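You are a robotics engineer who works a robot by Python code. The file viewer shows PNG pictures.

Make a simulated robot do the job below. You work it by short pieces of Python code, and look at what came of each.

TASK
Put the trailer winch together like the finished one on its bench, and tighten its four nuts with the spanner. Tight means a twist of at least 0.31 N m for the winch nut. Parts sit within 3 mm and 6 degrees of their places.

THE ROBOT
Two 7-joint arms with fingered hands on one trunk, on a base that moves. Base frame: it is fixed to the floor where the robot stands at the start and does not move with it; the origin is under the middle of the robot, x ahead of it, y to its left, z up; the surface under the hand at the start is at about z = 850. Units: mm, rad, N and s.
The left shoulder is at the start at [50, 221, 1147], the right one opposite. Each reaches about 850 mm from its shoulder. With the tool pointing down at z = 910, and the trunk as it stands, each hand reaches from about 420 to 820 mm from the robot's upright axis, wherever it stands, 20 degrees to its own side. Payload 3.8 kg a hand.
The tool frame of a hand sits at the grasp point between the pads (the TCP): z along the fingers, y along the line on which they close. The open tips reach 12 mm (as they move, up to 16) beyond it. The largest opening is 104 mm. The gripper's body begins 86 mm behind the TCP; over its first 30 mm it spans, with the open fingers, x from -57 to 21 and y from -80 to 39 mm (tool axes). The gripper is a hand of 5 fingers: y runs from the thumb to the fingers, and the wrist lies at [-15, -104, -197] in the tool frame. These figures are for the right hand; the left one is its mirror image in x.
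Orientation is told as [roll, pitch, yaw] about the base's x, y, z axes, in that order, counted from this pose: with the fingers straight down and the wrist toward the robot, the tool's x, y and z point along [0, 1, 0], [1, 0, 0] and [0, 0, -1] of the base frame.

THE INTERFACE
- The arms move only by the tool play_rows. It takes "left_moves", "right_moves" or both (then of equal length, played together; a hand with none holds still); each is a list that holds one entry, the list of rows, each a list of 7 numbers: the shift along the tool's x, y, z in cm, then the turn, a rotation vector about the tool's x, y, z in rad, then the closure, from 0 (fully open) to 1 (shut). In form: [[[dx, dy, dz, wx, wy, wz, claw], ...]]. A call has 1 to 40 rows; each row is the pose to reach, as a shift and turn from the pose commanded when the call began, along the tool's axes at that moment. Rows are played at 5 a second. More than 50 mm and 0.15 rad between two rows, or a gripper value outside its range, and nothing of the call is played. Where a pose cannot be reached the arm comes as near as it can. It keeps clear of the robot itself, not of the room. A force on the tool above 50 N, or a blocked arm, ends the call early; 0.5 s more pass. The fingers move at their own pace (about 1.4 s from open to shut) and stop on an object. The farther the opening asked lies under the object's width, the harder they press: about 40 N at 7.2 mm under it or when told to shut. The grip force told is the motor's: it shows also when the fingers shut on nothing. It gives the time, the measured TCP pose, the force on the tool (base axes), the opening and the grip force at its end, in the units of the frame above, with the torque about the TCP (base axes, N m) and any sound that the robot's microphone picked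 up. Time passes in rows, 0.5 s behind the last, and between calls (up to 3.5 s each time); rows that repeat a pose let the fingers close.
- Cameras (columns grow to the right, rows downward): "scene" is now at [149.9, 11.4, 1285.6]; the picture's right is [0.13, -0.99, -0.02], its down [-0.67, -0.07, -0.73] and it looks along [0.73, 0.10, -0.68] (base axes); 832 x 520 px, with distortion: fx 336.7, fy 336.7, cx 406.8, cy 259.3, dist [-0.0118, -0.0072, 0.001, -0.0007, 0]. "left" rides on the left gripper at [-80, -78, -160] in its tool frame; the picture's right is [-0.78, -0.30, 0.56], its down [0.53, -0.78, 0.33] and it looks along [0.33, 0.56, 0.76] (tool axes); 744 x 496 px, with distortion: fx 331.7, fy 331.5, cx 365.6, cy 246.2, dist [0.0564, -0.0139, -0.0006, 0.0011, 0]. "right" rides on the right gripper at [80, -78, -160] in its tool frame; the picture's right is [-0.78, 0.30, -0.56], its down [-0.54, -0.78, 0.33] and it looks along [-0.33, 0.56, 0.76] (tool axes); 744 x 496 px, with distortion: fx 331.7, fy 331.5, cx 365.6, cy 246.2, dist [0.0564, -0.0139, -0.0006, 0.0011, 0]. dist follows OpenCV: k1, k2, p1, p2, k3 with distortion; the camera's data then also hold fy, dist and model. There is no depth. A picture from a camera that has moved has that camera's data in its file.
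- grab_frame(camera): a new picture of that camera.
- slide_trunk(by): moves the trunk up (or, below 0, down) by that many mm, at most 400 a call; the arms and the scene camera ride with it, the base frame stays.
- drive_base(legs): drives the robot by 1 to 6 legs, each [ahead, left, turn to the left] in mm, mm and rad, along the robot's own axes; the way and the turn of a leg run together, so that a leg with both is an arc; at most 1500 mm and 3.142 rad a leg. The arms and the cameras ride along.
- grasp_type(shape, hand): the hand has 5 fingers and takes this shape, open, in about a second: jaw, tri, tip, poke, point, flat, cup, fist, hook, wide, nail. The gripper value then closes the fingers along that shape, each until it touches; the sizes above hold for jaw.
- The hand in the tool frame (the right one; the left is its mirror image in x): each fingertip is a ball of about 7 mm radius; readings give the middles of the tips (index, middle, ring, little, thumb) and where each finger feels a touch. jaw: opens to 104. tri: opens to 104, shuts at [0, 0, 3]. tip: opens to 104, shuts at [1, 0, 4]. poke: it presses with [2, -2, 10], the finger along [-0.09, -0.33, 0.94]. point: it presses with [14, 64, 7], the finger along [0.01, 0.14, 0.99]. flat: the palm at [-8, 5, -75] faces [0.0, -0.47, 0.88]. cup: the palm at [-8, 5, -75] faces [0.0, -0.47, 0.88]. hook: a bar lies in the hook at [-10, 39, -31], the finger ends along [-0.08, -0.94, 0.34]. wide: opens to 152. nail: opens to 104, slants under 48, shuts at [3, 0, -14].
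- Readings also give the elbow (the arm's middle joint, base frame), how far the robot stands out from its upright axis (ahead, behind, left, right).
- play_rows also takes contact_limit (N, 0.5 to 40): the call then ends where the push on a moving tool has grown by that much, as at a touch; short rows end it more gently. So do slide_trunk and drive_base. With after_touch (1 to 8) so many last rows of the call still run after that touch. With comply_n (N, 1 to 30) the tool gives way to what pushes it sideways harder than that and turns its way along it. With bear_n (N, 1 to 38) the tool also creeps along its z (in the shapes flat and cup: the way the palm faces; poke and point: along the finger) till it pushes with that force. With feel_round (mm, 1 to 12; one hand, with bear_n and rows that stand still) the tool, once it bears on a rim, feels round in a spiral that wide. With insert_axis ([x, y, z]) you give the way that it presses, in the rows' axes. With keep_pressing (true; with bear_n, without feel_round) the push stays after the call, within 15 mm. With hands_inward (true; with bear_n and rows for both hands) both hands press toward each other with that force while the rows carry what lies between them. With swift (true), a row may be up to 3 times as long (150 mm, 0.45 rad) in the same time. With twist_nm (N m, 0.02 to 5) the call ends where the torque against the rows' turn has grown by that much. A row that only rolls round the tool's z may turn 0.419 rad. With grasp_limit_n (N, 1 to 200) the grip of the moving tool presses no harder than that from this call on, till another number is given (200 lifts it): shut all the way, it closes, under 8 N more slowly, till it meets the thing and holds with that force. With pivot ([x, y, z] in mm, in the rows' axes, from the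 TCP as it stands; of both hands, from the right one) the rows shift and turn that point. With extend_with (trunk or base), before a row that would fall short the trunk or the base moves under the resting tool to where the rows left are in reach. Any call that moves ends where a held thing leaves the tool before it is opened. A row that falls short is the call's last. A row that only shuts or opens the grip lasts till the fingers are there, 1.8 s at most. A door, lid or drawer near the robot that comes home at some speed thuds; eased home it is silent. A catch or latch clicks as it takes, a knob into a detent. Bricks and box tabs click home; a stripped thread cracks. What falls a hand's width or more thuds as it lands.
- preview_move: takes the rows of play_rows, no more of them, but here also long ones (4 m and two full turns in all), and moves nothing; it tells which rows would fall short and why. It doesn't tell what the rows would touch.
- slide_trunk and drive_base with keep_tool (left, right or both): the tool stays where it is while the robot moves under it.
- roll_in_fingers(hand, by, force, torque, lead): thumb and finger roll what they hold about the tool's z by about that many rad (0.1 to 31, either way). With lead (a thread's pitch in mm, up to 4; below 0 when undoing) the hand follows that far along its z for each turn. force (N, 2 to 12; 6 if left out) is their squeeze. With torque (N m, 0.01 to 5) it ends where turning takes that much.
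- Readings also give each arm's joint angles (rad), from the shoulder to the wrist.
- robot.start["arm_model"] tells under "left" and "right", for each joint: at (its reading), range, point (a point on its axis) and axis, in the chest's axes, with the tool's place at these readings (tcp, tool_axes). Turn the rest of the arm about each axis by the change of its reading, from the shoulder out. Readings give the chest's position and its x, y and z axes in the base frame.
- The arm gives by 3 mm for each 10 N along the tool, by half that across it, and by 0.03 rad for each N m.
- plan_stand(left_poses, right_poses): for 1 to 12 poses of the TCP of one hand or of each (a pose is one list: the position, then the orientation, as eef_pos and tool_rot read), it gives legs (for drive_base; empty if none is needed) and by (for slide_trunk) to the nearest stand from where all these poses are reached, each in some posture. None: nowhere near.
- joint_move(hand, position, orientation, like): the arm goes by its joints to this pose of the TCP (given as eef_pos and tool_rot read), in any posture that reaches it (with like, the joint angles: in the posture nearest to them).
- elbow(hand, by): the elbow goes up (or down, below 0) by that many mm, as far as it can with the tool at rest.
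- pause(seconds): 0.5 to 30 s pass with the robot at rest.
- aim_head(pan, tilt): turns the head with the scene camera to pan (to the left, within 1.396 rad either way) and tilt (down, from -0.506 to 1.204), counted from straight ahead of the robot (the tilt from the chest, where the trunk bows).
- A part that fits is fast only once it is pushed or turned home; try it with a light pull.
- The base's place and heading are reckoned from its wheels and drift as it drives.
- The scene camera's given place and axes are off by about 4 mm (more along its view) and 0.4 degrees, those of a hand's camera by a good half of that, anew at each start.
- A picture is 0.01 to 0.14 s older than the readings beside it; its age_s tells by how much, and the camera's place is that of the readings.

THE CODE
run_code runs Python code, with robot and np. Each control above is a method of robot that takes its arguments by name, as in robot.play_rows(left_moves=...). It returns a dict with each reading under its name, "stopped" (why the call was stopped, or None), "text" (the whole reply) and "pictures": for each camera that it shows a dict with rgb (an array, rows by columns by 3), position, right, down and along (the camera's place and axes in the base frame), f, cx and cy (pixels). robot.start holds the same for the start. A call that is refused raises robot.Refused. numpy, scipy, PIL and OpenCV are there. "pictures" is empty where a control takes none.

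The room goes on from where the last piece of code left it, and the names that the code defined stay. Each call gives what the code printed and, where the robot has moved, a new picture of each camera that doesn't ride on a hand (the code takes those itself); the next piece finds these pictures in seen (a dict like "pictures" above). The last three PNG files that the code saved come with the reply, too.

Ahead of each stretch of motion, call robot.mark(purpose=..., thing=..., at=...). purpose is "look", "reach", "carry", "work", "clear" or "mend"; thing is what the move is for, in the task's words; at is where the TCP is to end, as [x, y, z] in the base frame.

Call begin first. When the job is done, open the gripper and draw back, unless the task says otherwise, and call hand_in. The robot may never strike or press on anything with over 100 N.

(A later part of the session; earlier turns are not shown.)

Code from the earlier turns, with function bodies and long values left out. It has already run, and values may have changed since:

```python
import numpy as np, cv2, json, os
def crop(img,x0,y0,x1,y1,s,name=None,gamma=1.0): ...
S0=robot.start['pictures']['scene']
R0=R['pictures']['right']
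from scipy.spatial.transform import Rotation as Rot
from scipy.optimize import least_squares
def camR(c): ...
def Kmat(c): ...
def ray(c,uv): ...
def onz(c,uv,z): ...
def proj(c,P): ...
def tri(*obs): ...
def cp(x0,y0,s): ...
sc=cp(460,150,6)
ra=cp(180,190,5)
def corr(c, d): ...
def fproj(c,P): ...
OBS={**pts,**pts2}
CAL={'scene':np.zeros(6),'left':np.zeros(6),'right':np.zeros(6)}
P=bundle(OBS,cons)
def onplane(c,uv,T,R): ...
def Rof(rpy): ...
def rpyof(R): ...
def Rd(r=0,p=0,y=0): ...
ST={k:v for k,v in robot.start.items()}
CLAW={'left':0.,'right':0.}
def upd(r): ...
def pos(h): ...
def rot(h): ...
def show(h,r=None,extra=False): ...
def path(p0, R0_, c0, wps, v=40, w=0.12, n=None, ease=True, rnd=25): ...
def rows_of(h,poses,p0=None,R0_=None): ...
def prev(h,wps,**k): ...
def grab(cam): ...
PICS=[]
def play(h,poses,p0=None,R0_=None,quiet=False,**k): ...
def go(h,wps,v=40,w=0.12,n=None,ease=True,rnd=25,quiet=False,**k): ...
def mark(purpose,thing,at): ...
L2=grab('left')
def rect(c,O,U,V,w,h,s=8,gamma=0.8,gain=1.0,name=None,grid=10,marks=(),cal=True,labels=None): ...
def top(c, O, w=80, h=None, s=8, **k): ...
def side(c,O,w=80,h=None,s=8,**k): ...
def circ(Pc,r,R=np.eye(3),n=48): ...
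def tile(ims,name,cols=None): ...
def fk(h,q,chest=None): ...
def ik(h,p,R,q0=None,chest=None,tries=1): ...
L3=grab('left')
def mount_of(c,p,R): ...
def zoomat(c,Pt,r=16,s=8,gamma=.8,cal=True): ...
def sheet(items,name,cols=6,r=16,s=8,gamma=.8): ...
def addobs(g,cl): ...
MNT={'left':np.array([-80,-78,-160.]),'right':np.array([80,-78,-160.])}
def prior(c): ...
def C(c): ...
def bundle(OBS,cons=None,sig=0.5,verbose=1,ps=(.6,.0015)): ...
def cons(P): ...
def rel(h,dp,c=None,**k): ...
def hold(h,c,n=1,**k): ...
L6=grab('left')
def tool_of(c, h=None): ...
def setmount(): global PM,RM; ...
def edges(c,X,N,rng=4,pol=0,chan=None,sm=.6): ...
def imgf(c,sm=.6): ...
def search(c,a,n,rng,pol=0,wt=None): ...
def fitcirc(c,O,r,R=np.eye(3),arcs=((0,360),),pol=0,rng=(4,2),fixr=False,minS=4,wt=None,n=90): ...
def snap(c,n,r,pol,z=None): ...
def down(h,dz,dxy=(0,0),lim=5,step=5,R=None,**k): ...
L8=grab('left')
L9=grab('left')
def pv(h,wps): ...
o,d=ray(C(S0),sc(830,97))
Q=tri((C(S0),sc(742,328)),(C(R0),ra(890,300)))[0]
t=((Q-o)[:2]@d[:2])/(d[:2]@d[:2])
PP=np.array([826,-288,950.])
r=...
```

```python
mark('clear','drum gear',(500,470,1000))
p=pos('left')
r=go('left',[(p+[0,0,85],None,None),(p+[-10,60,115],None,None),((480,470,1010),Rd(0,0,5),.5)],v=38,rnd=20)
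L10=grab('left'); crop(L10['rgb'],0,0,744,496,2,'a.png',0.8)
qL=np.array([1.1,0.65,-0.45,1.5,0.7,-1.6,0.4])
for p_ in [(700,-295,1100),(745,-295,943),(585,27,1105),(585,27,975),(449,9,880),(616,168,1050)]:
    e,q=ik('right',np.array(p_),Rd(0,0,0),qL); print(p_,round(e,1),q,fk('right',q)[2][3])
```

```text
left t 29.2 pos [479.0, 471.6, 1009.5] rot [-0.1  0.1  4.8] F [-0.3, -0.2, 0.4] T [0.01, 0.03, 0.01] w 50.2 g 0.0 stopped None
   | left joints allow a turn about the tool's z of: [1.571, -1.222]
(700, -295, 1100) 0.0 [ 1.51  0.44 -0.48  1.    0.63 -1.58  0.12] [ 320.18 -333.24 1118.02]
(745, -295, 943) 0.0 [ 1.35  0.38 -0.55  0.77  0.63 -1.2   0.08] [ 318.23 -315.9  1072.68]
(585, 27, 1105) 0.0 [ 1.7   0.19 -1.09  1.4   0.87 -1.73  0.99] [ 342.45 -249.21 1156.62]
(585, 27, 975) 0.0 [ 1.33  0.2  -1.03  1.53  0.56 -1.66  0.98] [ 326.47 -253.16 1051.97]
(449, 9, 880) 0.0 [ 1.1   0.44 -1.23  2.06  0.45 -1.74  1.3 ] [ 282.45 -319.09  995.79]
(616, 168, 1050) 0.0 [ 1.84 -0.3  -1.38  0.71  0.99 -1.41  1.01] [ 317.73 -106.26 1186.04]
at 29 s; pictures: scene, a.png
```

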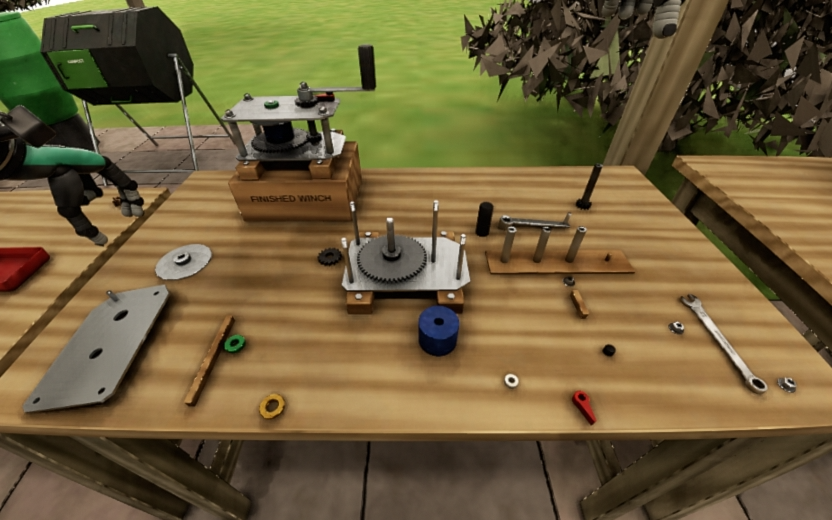

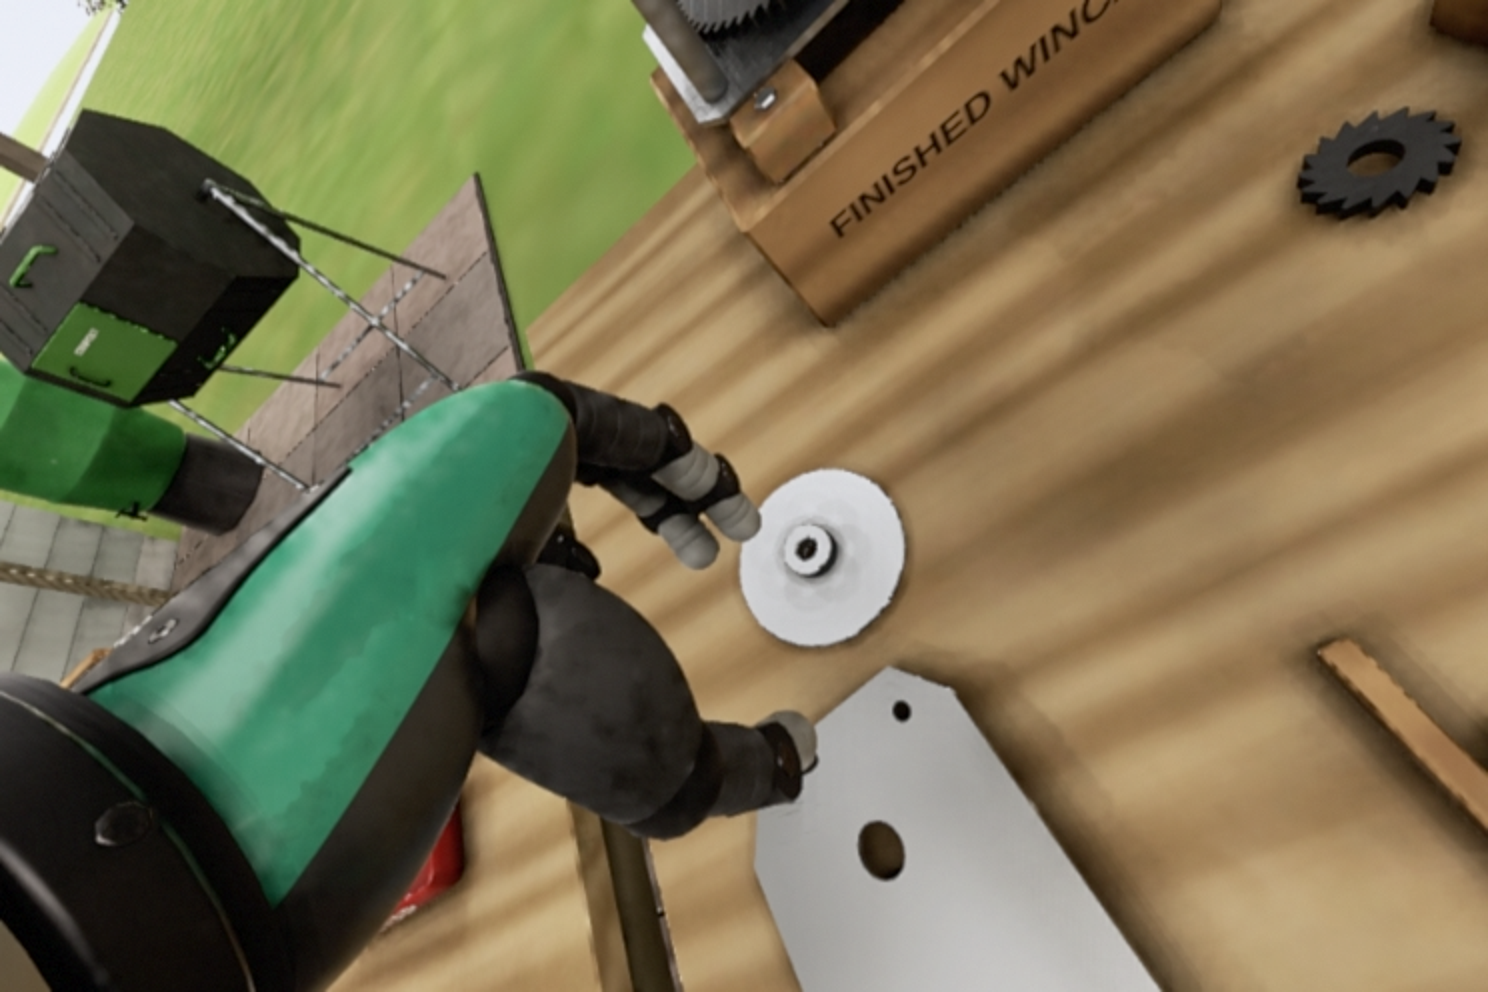

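```python
q0=np.array(ST['right_joint angles']); e,q1=ik('right',np.array((690,-295,1080)),Rd(0,0,0),qL); print(q1)
for a in np.linspace(0,1,9):
    p,R,J=fk('right',q0+(q1-q0)*a); print(round(a,2),p,'cam',p+R@MNT['right'],'wrist',J[5])
# the pergola post and the bench's far edge
print(onz(C(S0),(634,165),850),onz(C(S0),(400,167),850),onz(C(S0),(407,430),850),onz(C(S0),(820,426),850),onz(C(S0),(20,428),850))
print(tri((C(S0),(700,30)),(C(R0),(700,45))))
```

```text
[ 1.42  0.48 -0.47  1.11  0.64 -1.58  0.16]
0.0 [ 549.85 -149.6  1241.72] cam [ 472.31  -69.68 1401.99] wrist [ 445.84 -164.71 1439.25]
0.12 [ 556.8   -37.96 1283.95] cam [ 484.32  -81.5  1459.83] wrist [ 465.37 -180.8  1429.9 ]
0.25 [ 548.16   14.81 1388.17] cam [ 514.81 -140.82 1501.1 ] wrist [ 484.96 -197.81 1417.6 ]
0.38 [ 566.95  -26.07 1503.33] cam [ 565.68 -220.6  1487.76] wrist [ 504.32 -215.58 1402.21]
0.5 [ 629.73 -140.58 1556.77] cam [ 614.31 -275.37 1416.49] wrist [ 523.13 -233.96 1383.64]
0.62 [ 712.28 -267.02 1505.08] cam [ 636.16 -280.44 1325.89] wrist [ 541.01 -252.77 1361.83]
0.75 [ 767.83 -343.08 1364.94] cam [ 629.62 -250.65 1262.77] wrist [ 557.62 -271.85 1336.78]
0.88 [ 761.   -344.54 1200.48] cam [ 615.3  -221.47 1241.8 ] wrist [ 572.57 -291.   1308.55]
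1.0 [ 690. -295. 1080.] cam [ 612.   -215.   1239.99] wrist [ 585.47 -310.02 1277.23]
[1069.45 -485.19  850.  ] [988.75 146.65 850.  ] [313.95  37.14 850.  ] [ 375.29 -478.49  850.  ] [246.45 531.19 850.  ]
(array([-571.97,  481.27, 1409.86]), [array([34.2, 23.1]), array([  2.1, -35.6])])
at 29 s; pictures: none, as the robot has not moved
```

```python
mark('reach','pinion shaft',(845,-295,945))
try:
    r=upd(robot.joint_move(hand='right',position=[690,-295,1080],orientation=[0,0,0],like=[float(v) for v in q1])); show('right',r,True)
except robot.Refused as e: print('refused',e)
```

```text
right t 34.0 pos [690.1, -294.1, 1079.9] rot [-0.2 -0.1 -0.1] F [-0.3, -0.5, -0.5] T [-0.01, -0.01, -0.02] w 103.8 g 0.1 stopped None
   tips [[6.7, 58.3, 2.4], [-10.9, 58.8, 4.0], [-28.2, 60.7, -0.4], [-43.3, 56.6, -18.9], [0.4, -59.1, 2.2]] q [1.419, 0.461, -0.438, 1.114, 0.611, -1.593, 0.147]
at 34 s; pictures: scene
```

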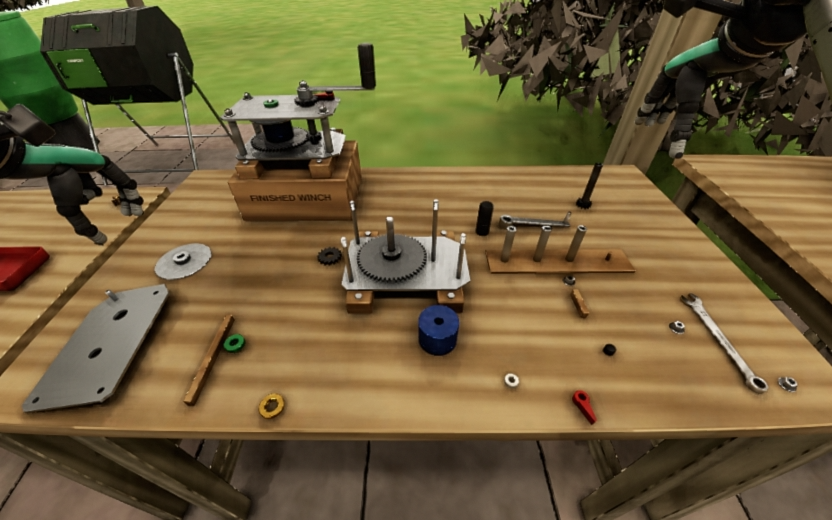

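```python
R1=grab('right'); S1=grab('scene')
r=upd(robot.grasp_type(shape='tri',hand='right')); CLAW['right']=0
r=upd(robot.drive_base(legs=[[105,0,0]])); show('right',r); print(r['robot x, y, heading'],r['chest position'])
R2=grab('right'); S2=grab('scene')
tile([crop(R1['rgb'],0,0,744,496,1.3),crop(R2['rgb'],0,0,744,496,1.3)],'a.png')
```

```text
right t 36.9 pos [796.8, -294.8, 1079.4] rot [-0.2  0.  -0.1] F [-0.7, -0.3, -0.2] T [0.01, 0.03, 0.01] w 102.2 g 0.0 stopped None
[103.0, 1.4, -0.001] [117.8, 1.3, 1151.5]
at 37 s; pictures: scene, a.png
```

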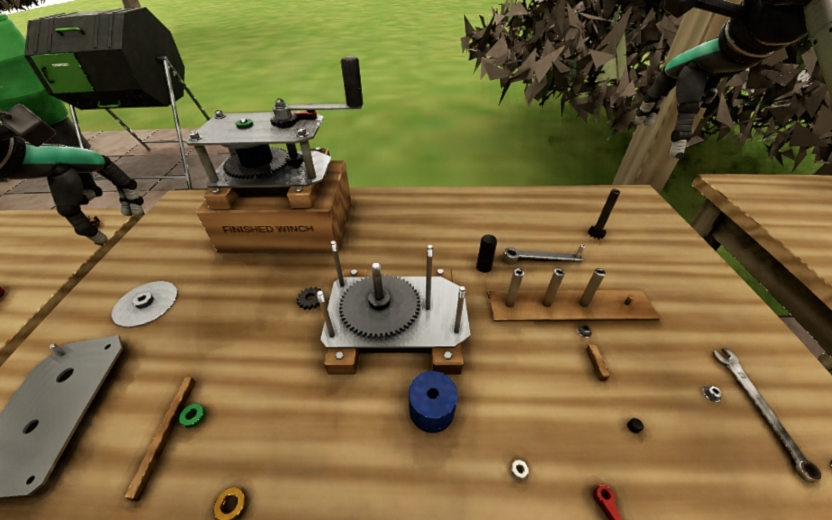

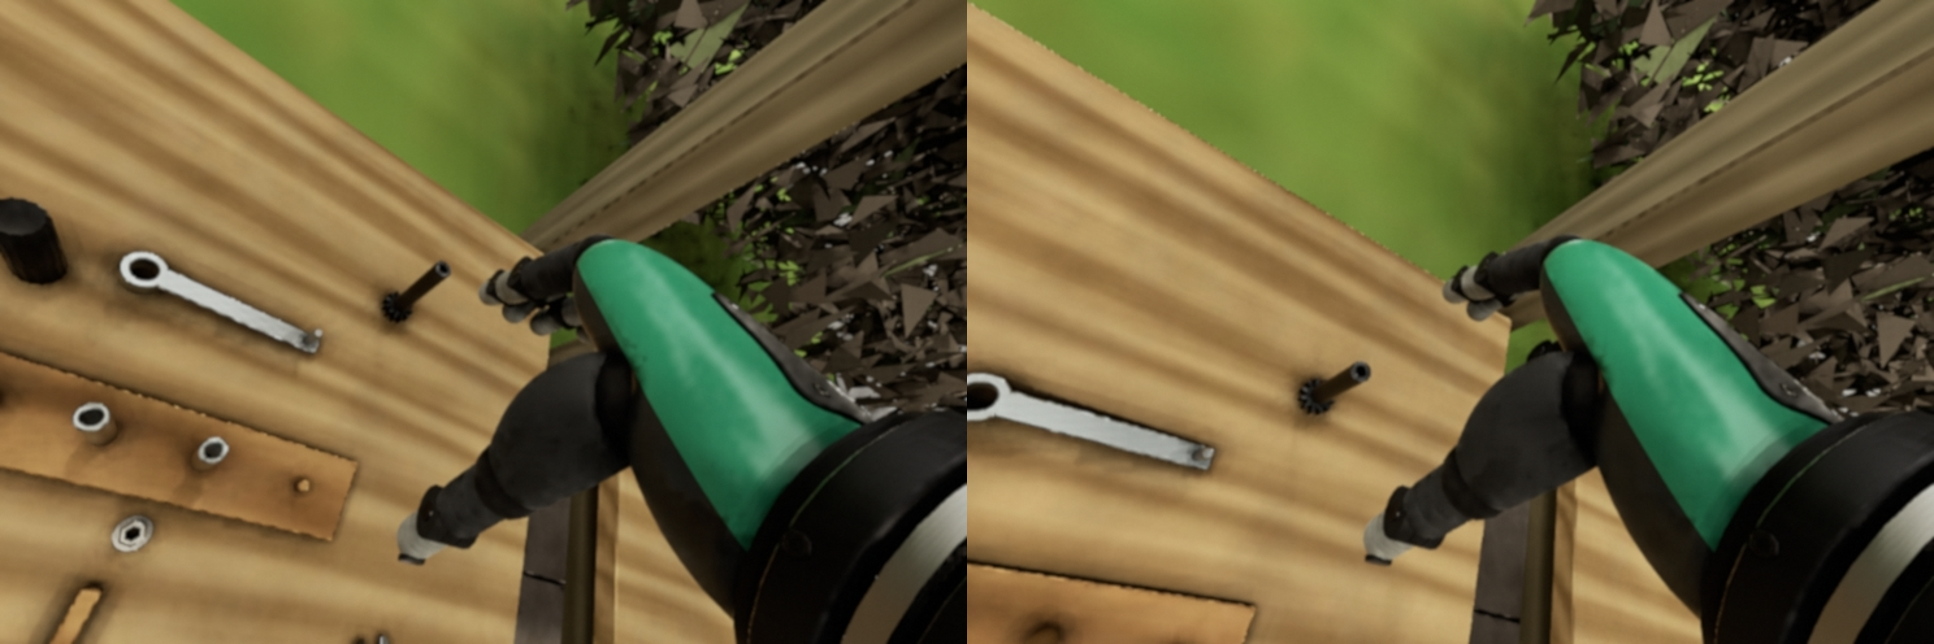

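```python
STAND={0:np.zeros(3),1:np.zeros(3)}; CUR=[1]
R2['stand']=1;S2['stand']=1
def Rz(a): return Rot.from_euler('z',a).as_matrix()
def stx(c,s):
    o=dict(c); Z=Rz(s[2]); o['position']=Z@c['position']+[s[0],s[1],0]
    for k in('right','down','along'): o[k]=Z@c[k]
    return o
def C(c): return stx(corr(prior(c),CAL[c['cam']]+c.get('d',0)),STAND[c.get('stand',0)])
def rpos(h): return np.array(ST[h+'_eef_pos'],float)
def rrot(h): return Rof(ST[h+'_tool_rot'])
def pos(h): s=STAND[CUR[0]]; return Rz(s[2])@rpos(h)+[s[0],s[1],0]
def rot(h): return Rz(STAND[CUR[0]][2])@rrot(h)
def grab(cam):
    c=robot.grab_frame(camera=cam)['pictures'][cam]; c['cam']=cam; PICS.append(c); c['id']=len(PICS)-1; c['stand']=CUR[0]
    for h in('left','right'): c[h+'_p']=rpos(h); c[h+'_R']=rrot(h)
    return c
from scipy.sparse import lil_matrix
def bundle(OBS,cons=None,sig=0.5,verbose=1,ps=(.6,.0015)):
    names=[n for n in OBS if len(OBS[n])>1]; cams=['scene','left','right']
    P0=np.array([tri(*[(C(c),uv) for c,uv in OBS[n]])[0] for n in names])
    pics={}
    for i,n in enumerate(names):
        for c,uv in OBS[n]: pics.setdefault(id(c),(c,[],[],prior(c))); pics[id(c)][1].append(i); pics[id(c)][2].append(uv)
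    pl=list(pics.values()); m=len(pl); sk=[k for k in STAND if k]; ns=len(sk)
    pr={'scene':np.array([3,3,5,.005,.005,.005]),'left':np.array([1.5,1.5,2.5,.003,.003,.003]),'right':np.array([1.5,1.5,2.5,.003,.003,.003])}
    pp=np.array([ps[0]]*3+[ps[1]]*3); sp=np.array([3,3,.005]); o1=18+6*m; o2=o1+3*ns
    def res(x,k):
        c,idx,uv,c0=pl[k]; i=cams.index(c['cam']); s=c.get('stand',0)
        st=x[o1+3*sk.index(s):o1+3*sk.index(s)+3]*sp if s else np.zeros(3)
        return ((fproj(stx(corr(c0,x[6*i:6*i+6]*pr[c['cam']]+x[18+6*k:24+6*k]*pp),st),x[o2:].reshape(-1,3)[idx])-np.array(uv))/sig).ravel()
    def cr(x): return np.array(cons(dict(zip(names,x[o2:].reshape(-1,3))))) if cons else np.zeros(0)
    def f(x): return np.concatenate([x[:o2]]+[res(x,k) for k in range(m)]+[cr(x)])
    def jac(x):
        J=[np.eye(o2,len(x))]; e=1e-4
        for k in range(m):
            c,idx,uv,c0=pl[k]; r0=res(x,k); Jk=np.zeros((len(r0),len(x))); i=cams.index(c['cam']); s=c.get('stand',0)
            for j in range(6):
                y=x.copy(); y[18+6*k+j]+=e; d=(res(y,k)-r0)/e; Jk[:,18+6*k+j]=d; Jk[:,6*i+j]=d/pp[j]*pr[c['cam']][j]
            if s:
                for j in range(3): y=x.copy(); y[o1+3*sk.index(s)+j]+=e; Jk[:,o1+3*sk.index(s)+j]=(res(y,k)-r0)/e
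            for j in range(3):
                y=x.copy(); y[o2+j::3]+=e; d=(res(y,k)-r0)/e
                for a,ii in enumerate(idx): Jk[2*a:2*a+2,o2+3*ii+j]=d[2*a:2*a+2]
            J.append(Jk)
        J.append(Jc); return np.vstack(J)
    x0=np.concatenate([CAL[c]/pr[c] for c in cams]+[np.zeros(6*m)]+[STAND[k]/sp for k in sk]+[P0.ravel()])
    r0=cr(x0); Jc=np.zeros((len(r0),len(x0)))
    for j in range(o2,len(x0)): y=x0.copy(); y[j]+=1e-3; Jc[:,j]=(cr(y)-r0)/1e-3
    s=least_squares(f,x0,jac,loss='soft_l1',f_scale=2)
    for i,c in enumerate(cams): CAL[c]=s.x[6*i:6*i+6]*pr[c]
    for k,(c,*_) in enumerate(pl): c['d']=s.x[18+6*k:24+6*k]*pp
    for j,k in enumerate(sk): STAND[k]=s.x[o1+3*j:o1+3*j+3]*sp
    Pn=dict(zip(names,s.x[o2:].reshape(-1,3))); setmount()
    if verbose:
        for c in cams: print(c,CAL[c][:3],np.degrees(CAL[c][3:]))
        print('stands',{k:(v[:2],round(np.degrees(v[2]),2)) for k,v in STAND.items() if k})
        for n in names:
            e=[(c['cam'][0],c.get('id'),np.round(fproj(C(c),Pn[n])[0]-uv,1).tolist()) for c,uv in OBS[n] if np.abs(fproj(C(c),Pn[n])[0]-uv).max()>1]
            if e: print(n,e)
    return Pn
P['pinion']=np.array([845,-295,950.]);P['nut2']=np.array([513.4,-357,859]);P['flange']=np.array([569,508,864.]);P['green']=np.array([403,310.5,857.]);P['yellow']=np.array([320.5,215,854.])
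g=sheet([(R1,n) for n in ['pinion','crankhub','crankpin','sp2','sp3','nut1','grip']]+[(R2,n) for n in ['pinion','crankhub','crankpin']]+
 [(S2,n) for n in ['pinion','crankhub','crankpin','sp1','sp2','sp3','nut1','washer','drum','axle_top','pin_top','FL_top','BL_top','FR_top','boltFL','boltFR','flange','green','nut2','cap']]+[(S0,n) for n in ['pinion','flange','green','nut2']]+[(L10,n) for n in ['flange','ratchet','m_boltFL']]+[(L6,'flange'),(L3,'flange')],'a.png',cols=8,r=15,s=7)
```

```text
at 37 s; pictures: a.png
```

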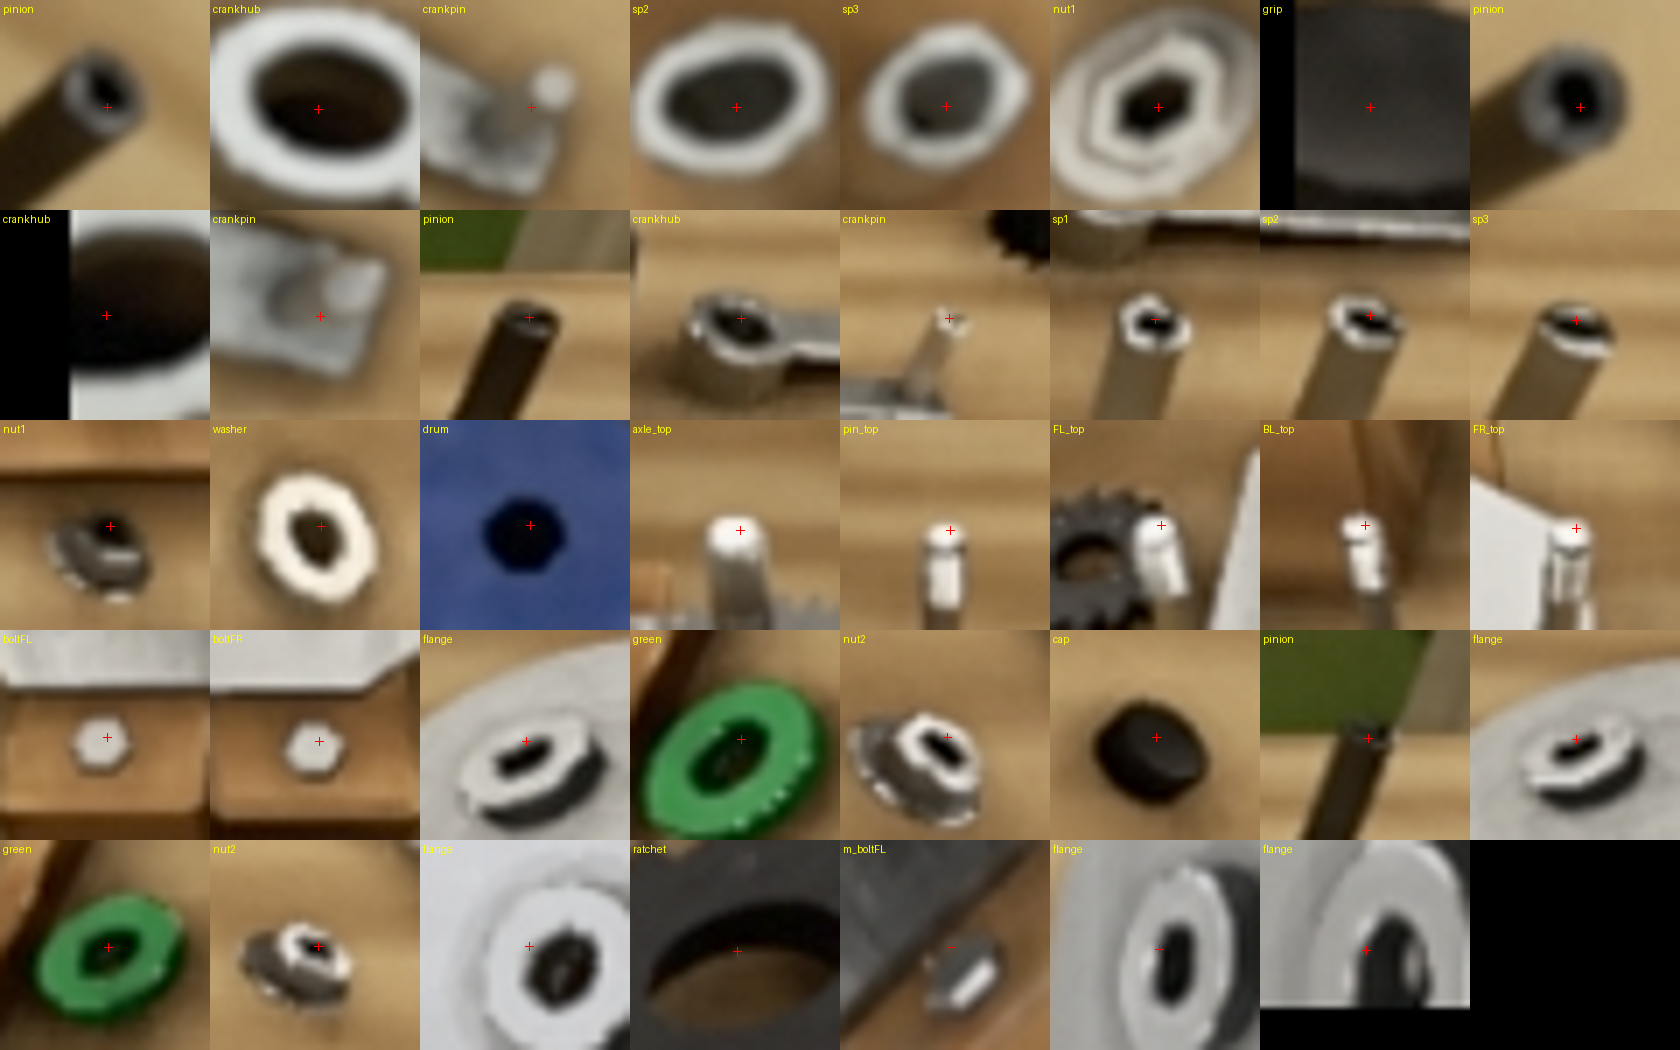

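```python
addobs(g,[(105,91),(330,100),(553,87),(730,98),(947,96),(1155,104),(1574,100),(355,287),(528,319),(738,326),(951,321),(1154,324),(1367,322),(1577,329),(111,533),(317,538),(524,535),(736,535),(945,535),(1155,531),(1360,528),(1570,533),(102,745),(314,748),(524,757),(729,758),(941,748),(1157,745),(1366,736),(1577,747),(109,952),(317,948),(561,968),(958,968),(1175,964)])
P.update(bundle(OBS,cons))
for n in ['pinion','crankhub','crankpin','sp1','sp2','sp3','nut1','nut2','washer','drum','flange','green','cap','axle_top','pin_top','gear']: print(n,P[n])
print(PM)
Q=P['pinion']
print(pv('right',[((Q[0],Q[1],985),Rd(0,0,0)),((Q[0],Q[1],940),Rd(0,0,0))]))
```

```text
scene [ 3.78 -1.01  3.97] [ 0.22 -0.27 -0.38]
left [0.98 0.79 3.74] [ 0.06 -0.23 -0.07]
right [-0.84  1.04 -3.16] [-0.26 -0.03 -0.11]
stands {1: (array([ 0.68, -0.76]), np.float64(0.04))}
m_nutBL [('s', None, [0.1, 1.2]), ('l', 11, [1.0, 0.1])]
pinion [ 844.88 -293.33  951.96]
crankhub [ 745.95 -113.    870.5 ]
crankpin [ 764.93 -238.69  882.33]
sp1 [ 632.19 -101.54  929.77]
sp2 [ 639.89 -161.09  929.89]
sp3 [ 647.59 -220.8   929.81]
nut1 [ 595.93 -210.94  859.99]
nut2 [ 515.07 -357.77  857.41]
washer [392.95 -94.04 857.04]
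drum [449.3    9.22 895.08]
flange [565.5  505.41 863.2 ]
green [399.05 306.09 861.82]
cap [ 458.29 -238.4   857.52]
axle_top [576.79  97.9  973.66]
pin_top [ 585.67   27.61 1006.12]
gear [645.04 335.91 870.52]
{'left': array([ -79.09,  -76.82, -156.34]), 'right': array([  81.15,  -80.81, -161.6 ])}
every row is in reach
at 37 s; pictures: scene
```

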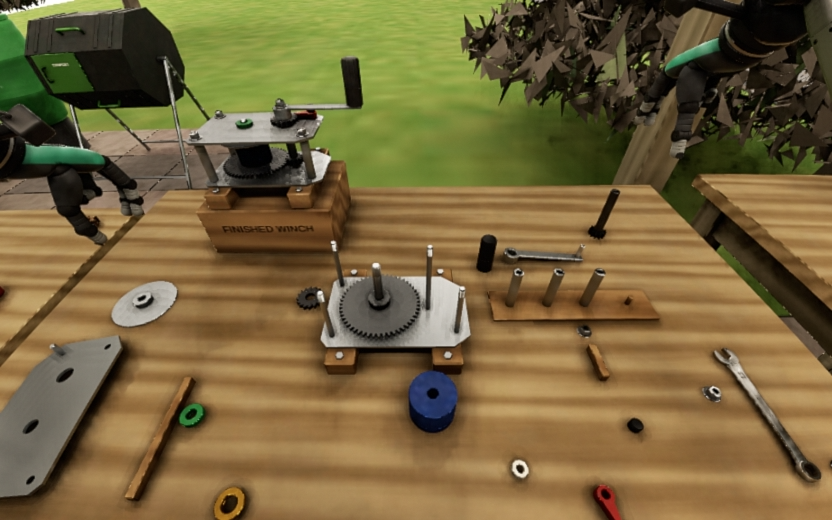

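```python
mark('reach','pinion shaft',(Q[0],Q[1],927))
r=go('right',[((Q[0]-8,Q[1],1010),Rd(0,0,0),.55),((Q[0],Q[1],972),None,.62)],v=30)
R3=grab('right')
def toolview(c,z,w=50,s=10,marks=(),**k):
    p,R=tool_of(c); return rect(c,p+R@[0,0,z],-R[:,0],R[:,1],w,w,s,labels=(0,0),marks=marks,**k)
O,r_,q=fitcirc(R3,Q,7,arcs=((-90,90),),pol=1); print(O,r_,q)
O2,r2,q=fitcirc(R3,Q-[0,0,.5],4.2,pol=1); print(O2,r2,q, tool_of(R3)[0])
tile([top(R3,Q,50,s=12,gamma=.55,marks=[circ(O,r_)],grid=5),top(R3,(Q[0],Q[1],868),50,s=12,gamma=.5,grid=5),crop(R3['rgb'],260,200,460,400,3,gamma=.6)],'a.png')
```

```text
right t 38.6 pos [842.0, -292.7, 971.2] rot [-0.2  0.  -0.1] F [0.2, 0.5, -1.1] T [-0.01, -0.02, -0.02] w 37.1 g 0.1 stopped None
   | right joints allow a turn about the tool's z of: [1.047, -0.524]
[ 844.88 -294.3   951.96] 7.68999304321358 (41, 40, 0.12)
[ 845.36 -293.05  951.46] 5.169888423738734 (68, 46, 0.37) [ 843.06 -292.96  972.08]
at 39 s; pictures: scene, a.png
```

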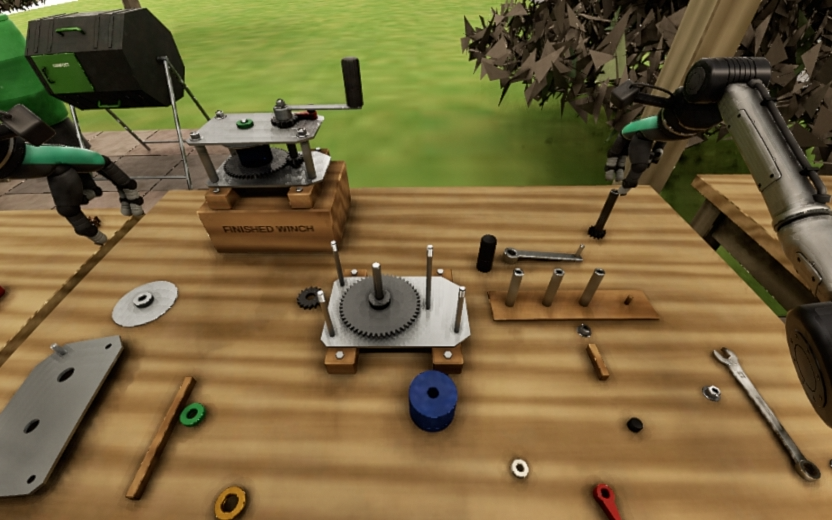

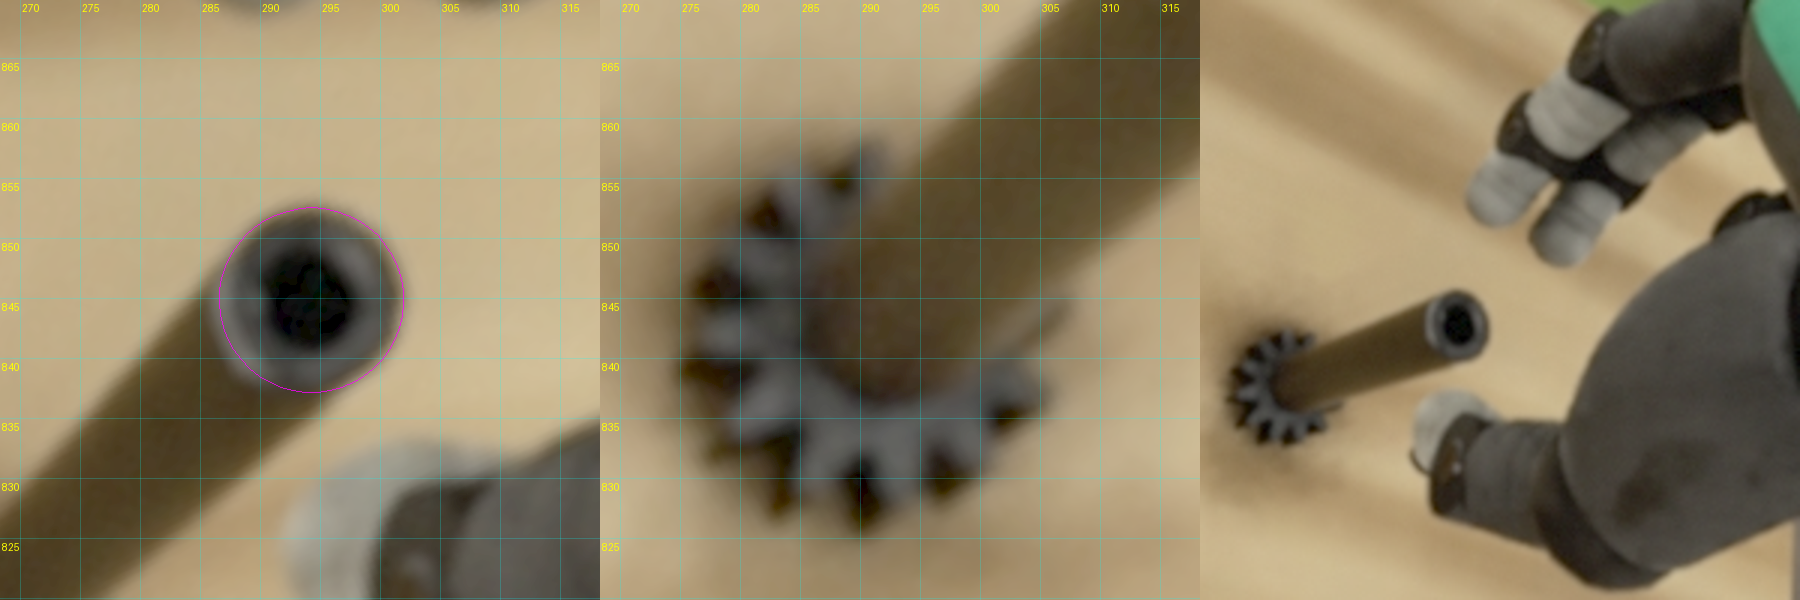

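```python
mp=P['m_nutpin']
tile([side(L3,(mp[0],mp[1],997),60,50,10,gamma=.45,grid=5),side(L2,(mp[0],mp[1],997),60,50,10,gamma=.45,grid=5),side(L6,(mp[0],mp[1],997),60,50,10,gamma=.45,grid=5),
 side(S2,(Q[0],Q[1],862),60,50,10,gamma=.5,grid=5),side(R1,(Q[0],Q[1],862),60,50,10,gamma=.5,grid=5),side(R3,(Q[0],Q[1]-.8,862),60,50,10,gamma=.5,grid=5),
 top(S2,P['washer'],60,50,10,grid=0),top(S0,P['washer'],60,50,10,grid=0),top(R0,P['washer'],60,50,10,grid=0)],'a.png',3)
```

```text
at 39 s; pictures: a.png
```

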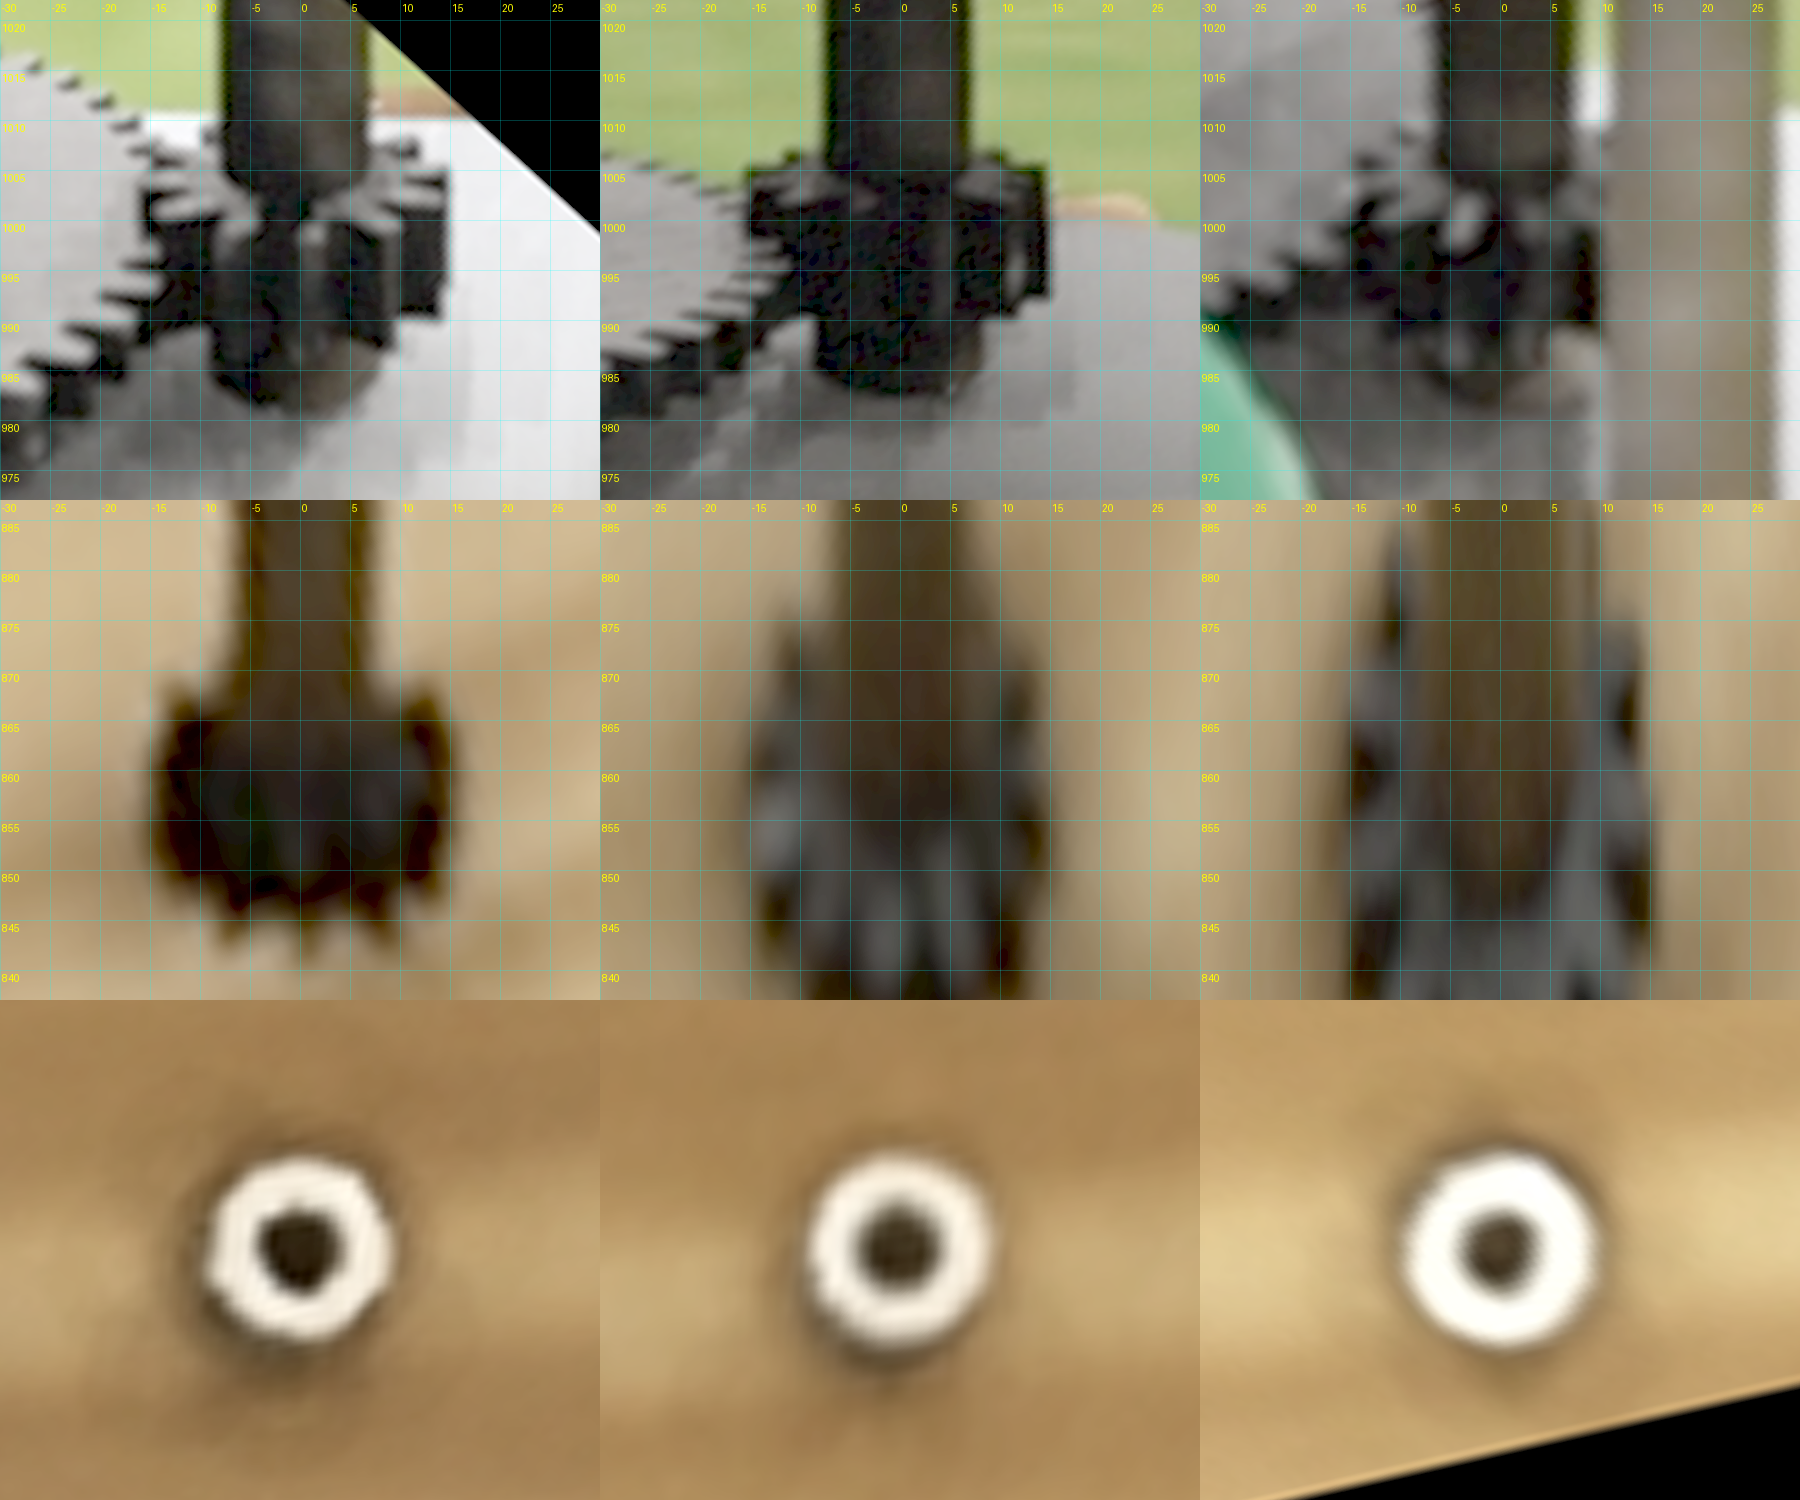

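```python
def tipview(c,h,tips=None,w=70,s=10):
    p,R=tool_of(c); tips=np.array(tips if tips is not None else ST[h+'_fingertips']); ms=[]
    for t in tips[[0,1,4]]:
        X=p+R@t; d=X-C(c)['position']; d/=np.linalg.norm(d); a=np.cross(d,[0,0,1.]); a/=np.linalg.norm(a); ms.append(circ(X,7,np.c_[a,np.cross(d,a),d]))
    return toolview(c,3.5,w,s,marks=ms,gamma=.6,grid=5)
print(ST['right_fingertips'])
tile([tipview(R3,'right',w=80),tipview(L3,'left',[[-8.3, 33.1, 3.6], [8.8, 32.5, 3.9], [24.7, -7.3, -55.3], [36.4, -8.2, -62.1], [-0.2, -33.4, 2.5]],w=90,s=9)],'a.png')
```

```text
[[8.6, 23.9, 3.9], [-9.1, 23.7, 2.6], [-24.8, -7.2, -55.6], [-36.6, -8.3, -62.5], [-0.4, -24.7, 1.4]]
at 39 s; pictures: a.png
```

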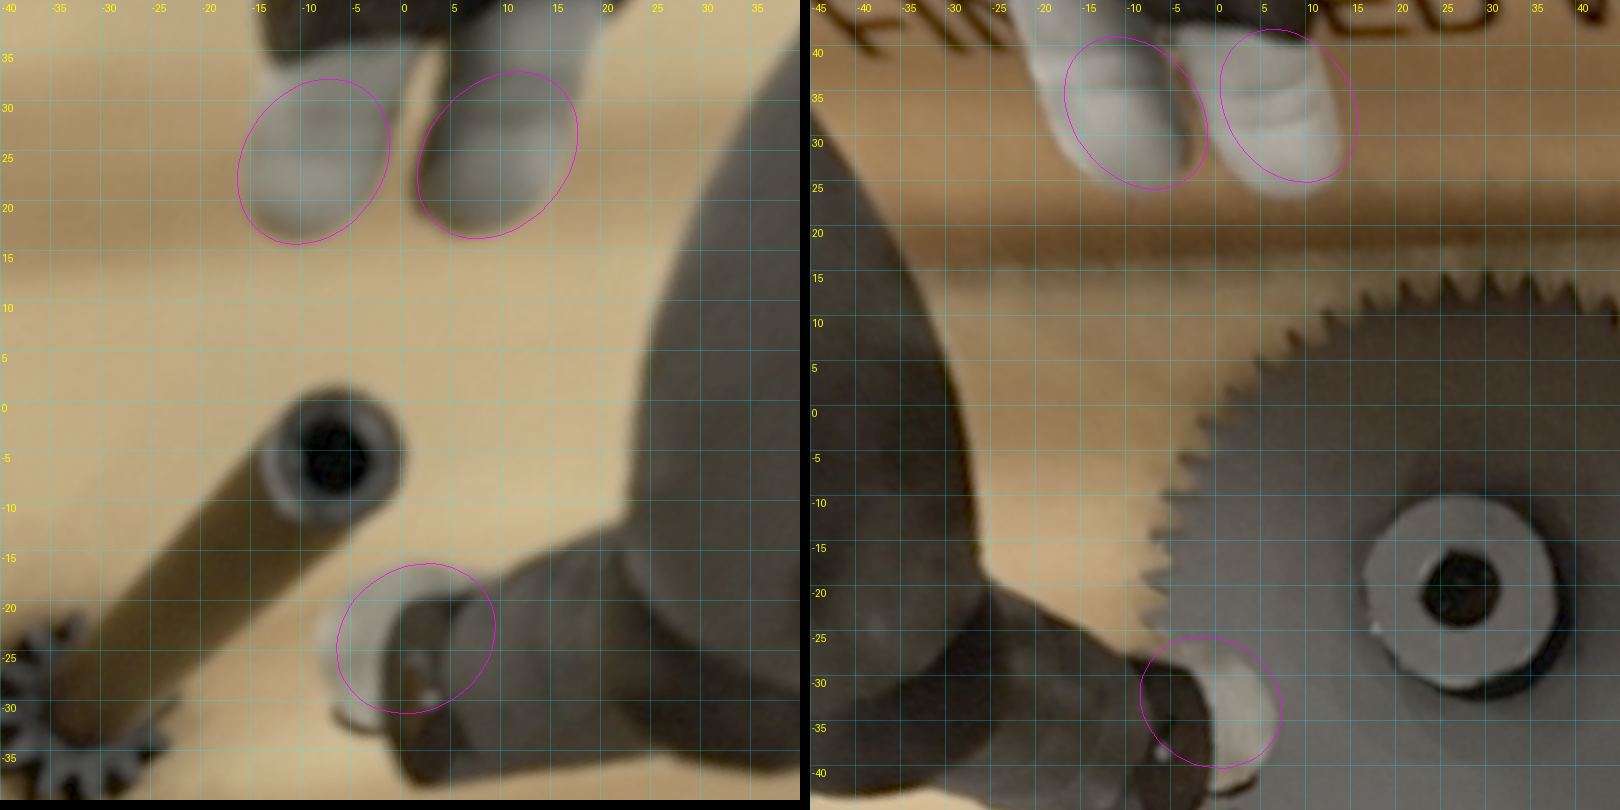

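```python
r=rel('right',(.9,-.8,-45),c=.7,v=20)
R4=grab('right')
r=hold('right',1,1,grasp_limit_n=20); show('right',r,True)
R5=grab('right')
tile([toolview(R4,-25,110,8,gamma=.6),toolview(R5,-25,110,8,gamma=.6)],'a.png')
```

```text
right t 40.1 pos [843.2, -294.4, 927.3] rot [-0.2  0.  -0.1] F [0.0, 0.1, 0.3] T [0.01, -0.02, -0.02] w 29.5 g 0.1 stopped None
   | right joints allow a turn about the tool's z of: [1.047, -0.524]
right t 41.6 pos [843.2, -294.4, 927.2] rot [-0.2  0.  -0.1] F [0.4, 0.1, -0.2] T [-0.01, 0.02, -0.02] w 6.6 g 13.8 stopped None
   | left_mean force: [0.04, -0.28, -0.01]
   | right_mean force: [0.06, -0.02, 0.23]
   | right_touch: [[5.4, 6.9, 4.2], [-7.5, 9.2, 3.4], -, -, [-1.5, -5.0, 2.8]]
   | right joints allow a turn about the tool's z of: [1.047, -0.524]
right t 41.6 pos [843.2, -294.4, 927.2] rot [-0.2  0.  -0.1] F [0.4, 0.1, -0.2] T [-0.01, 0.02, -0.02] w 6.6 g 13.8 stopped None
   | left_mean force: [0.04, -0.28, -0.01]
   | right_mean force: [0.06, -0.02, 0.23]
   | right_touch: [[5.4, 6.9, 4.2], [-7.5, 9.2, 3.4], -, -, [-1.5, -5.0, 2.8]]
   | right joints allow a turn about the tool's z of: [1.047, -0.524]
   tips [[9.3, 8.9, 3.6], [-10.3, 12.9, 3.4], [-25.4, -7.5, -57.8], [-35.6, -7.6, -63.7], [0.3, -10.6, 3.1]] q [1.274, 0.374, -0.464, 0.848, 0.555, -1.223, 0.077]
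at 42 s; pictures: scene, a.png
```

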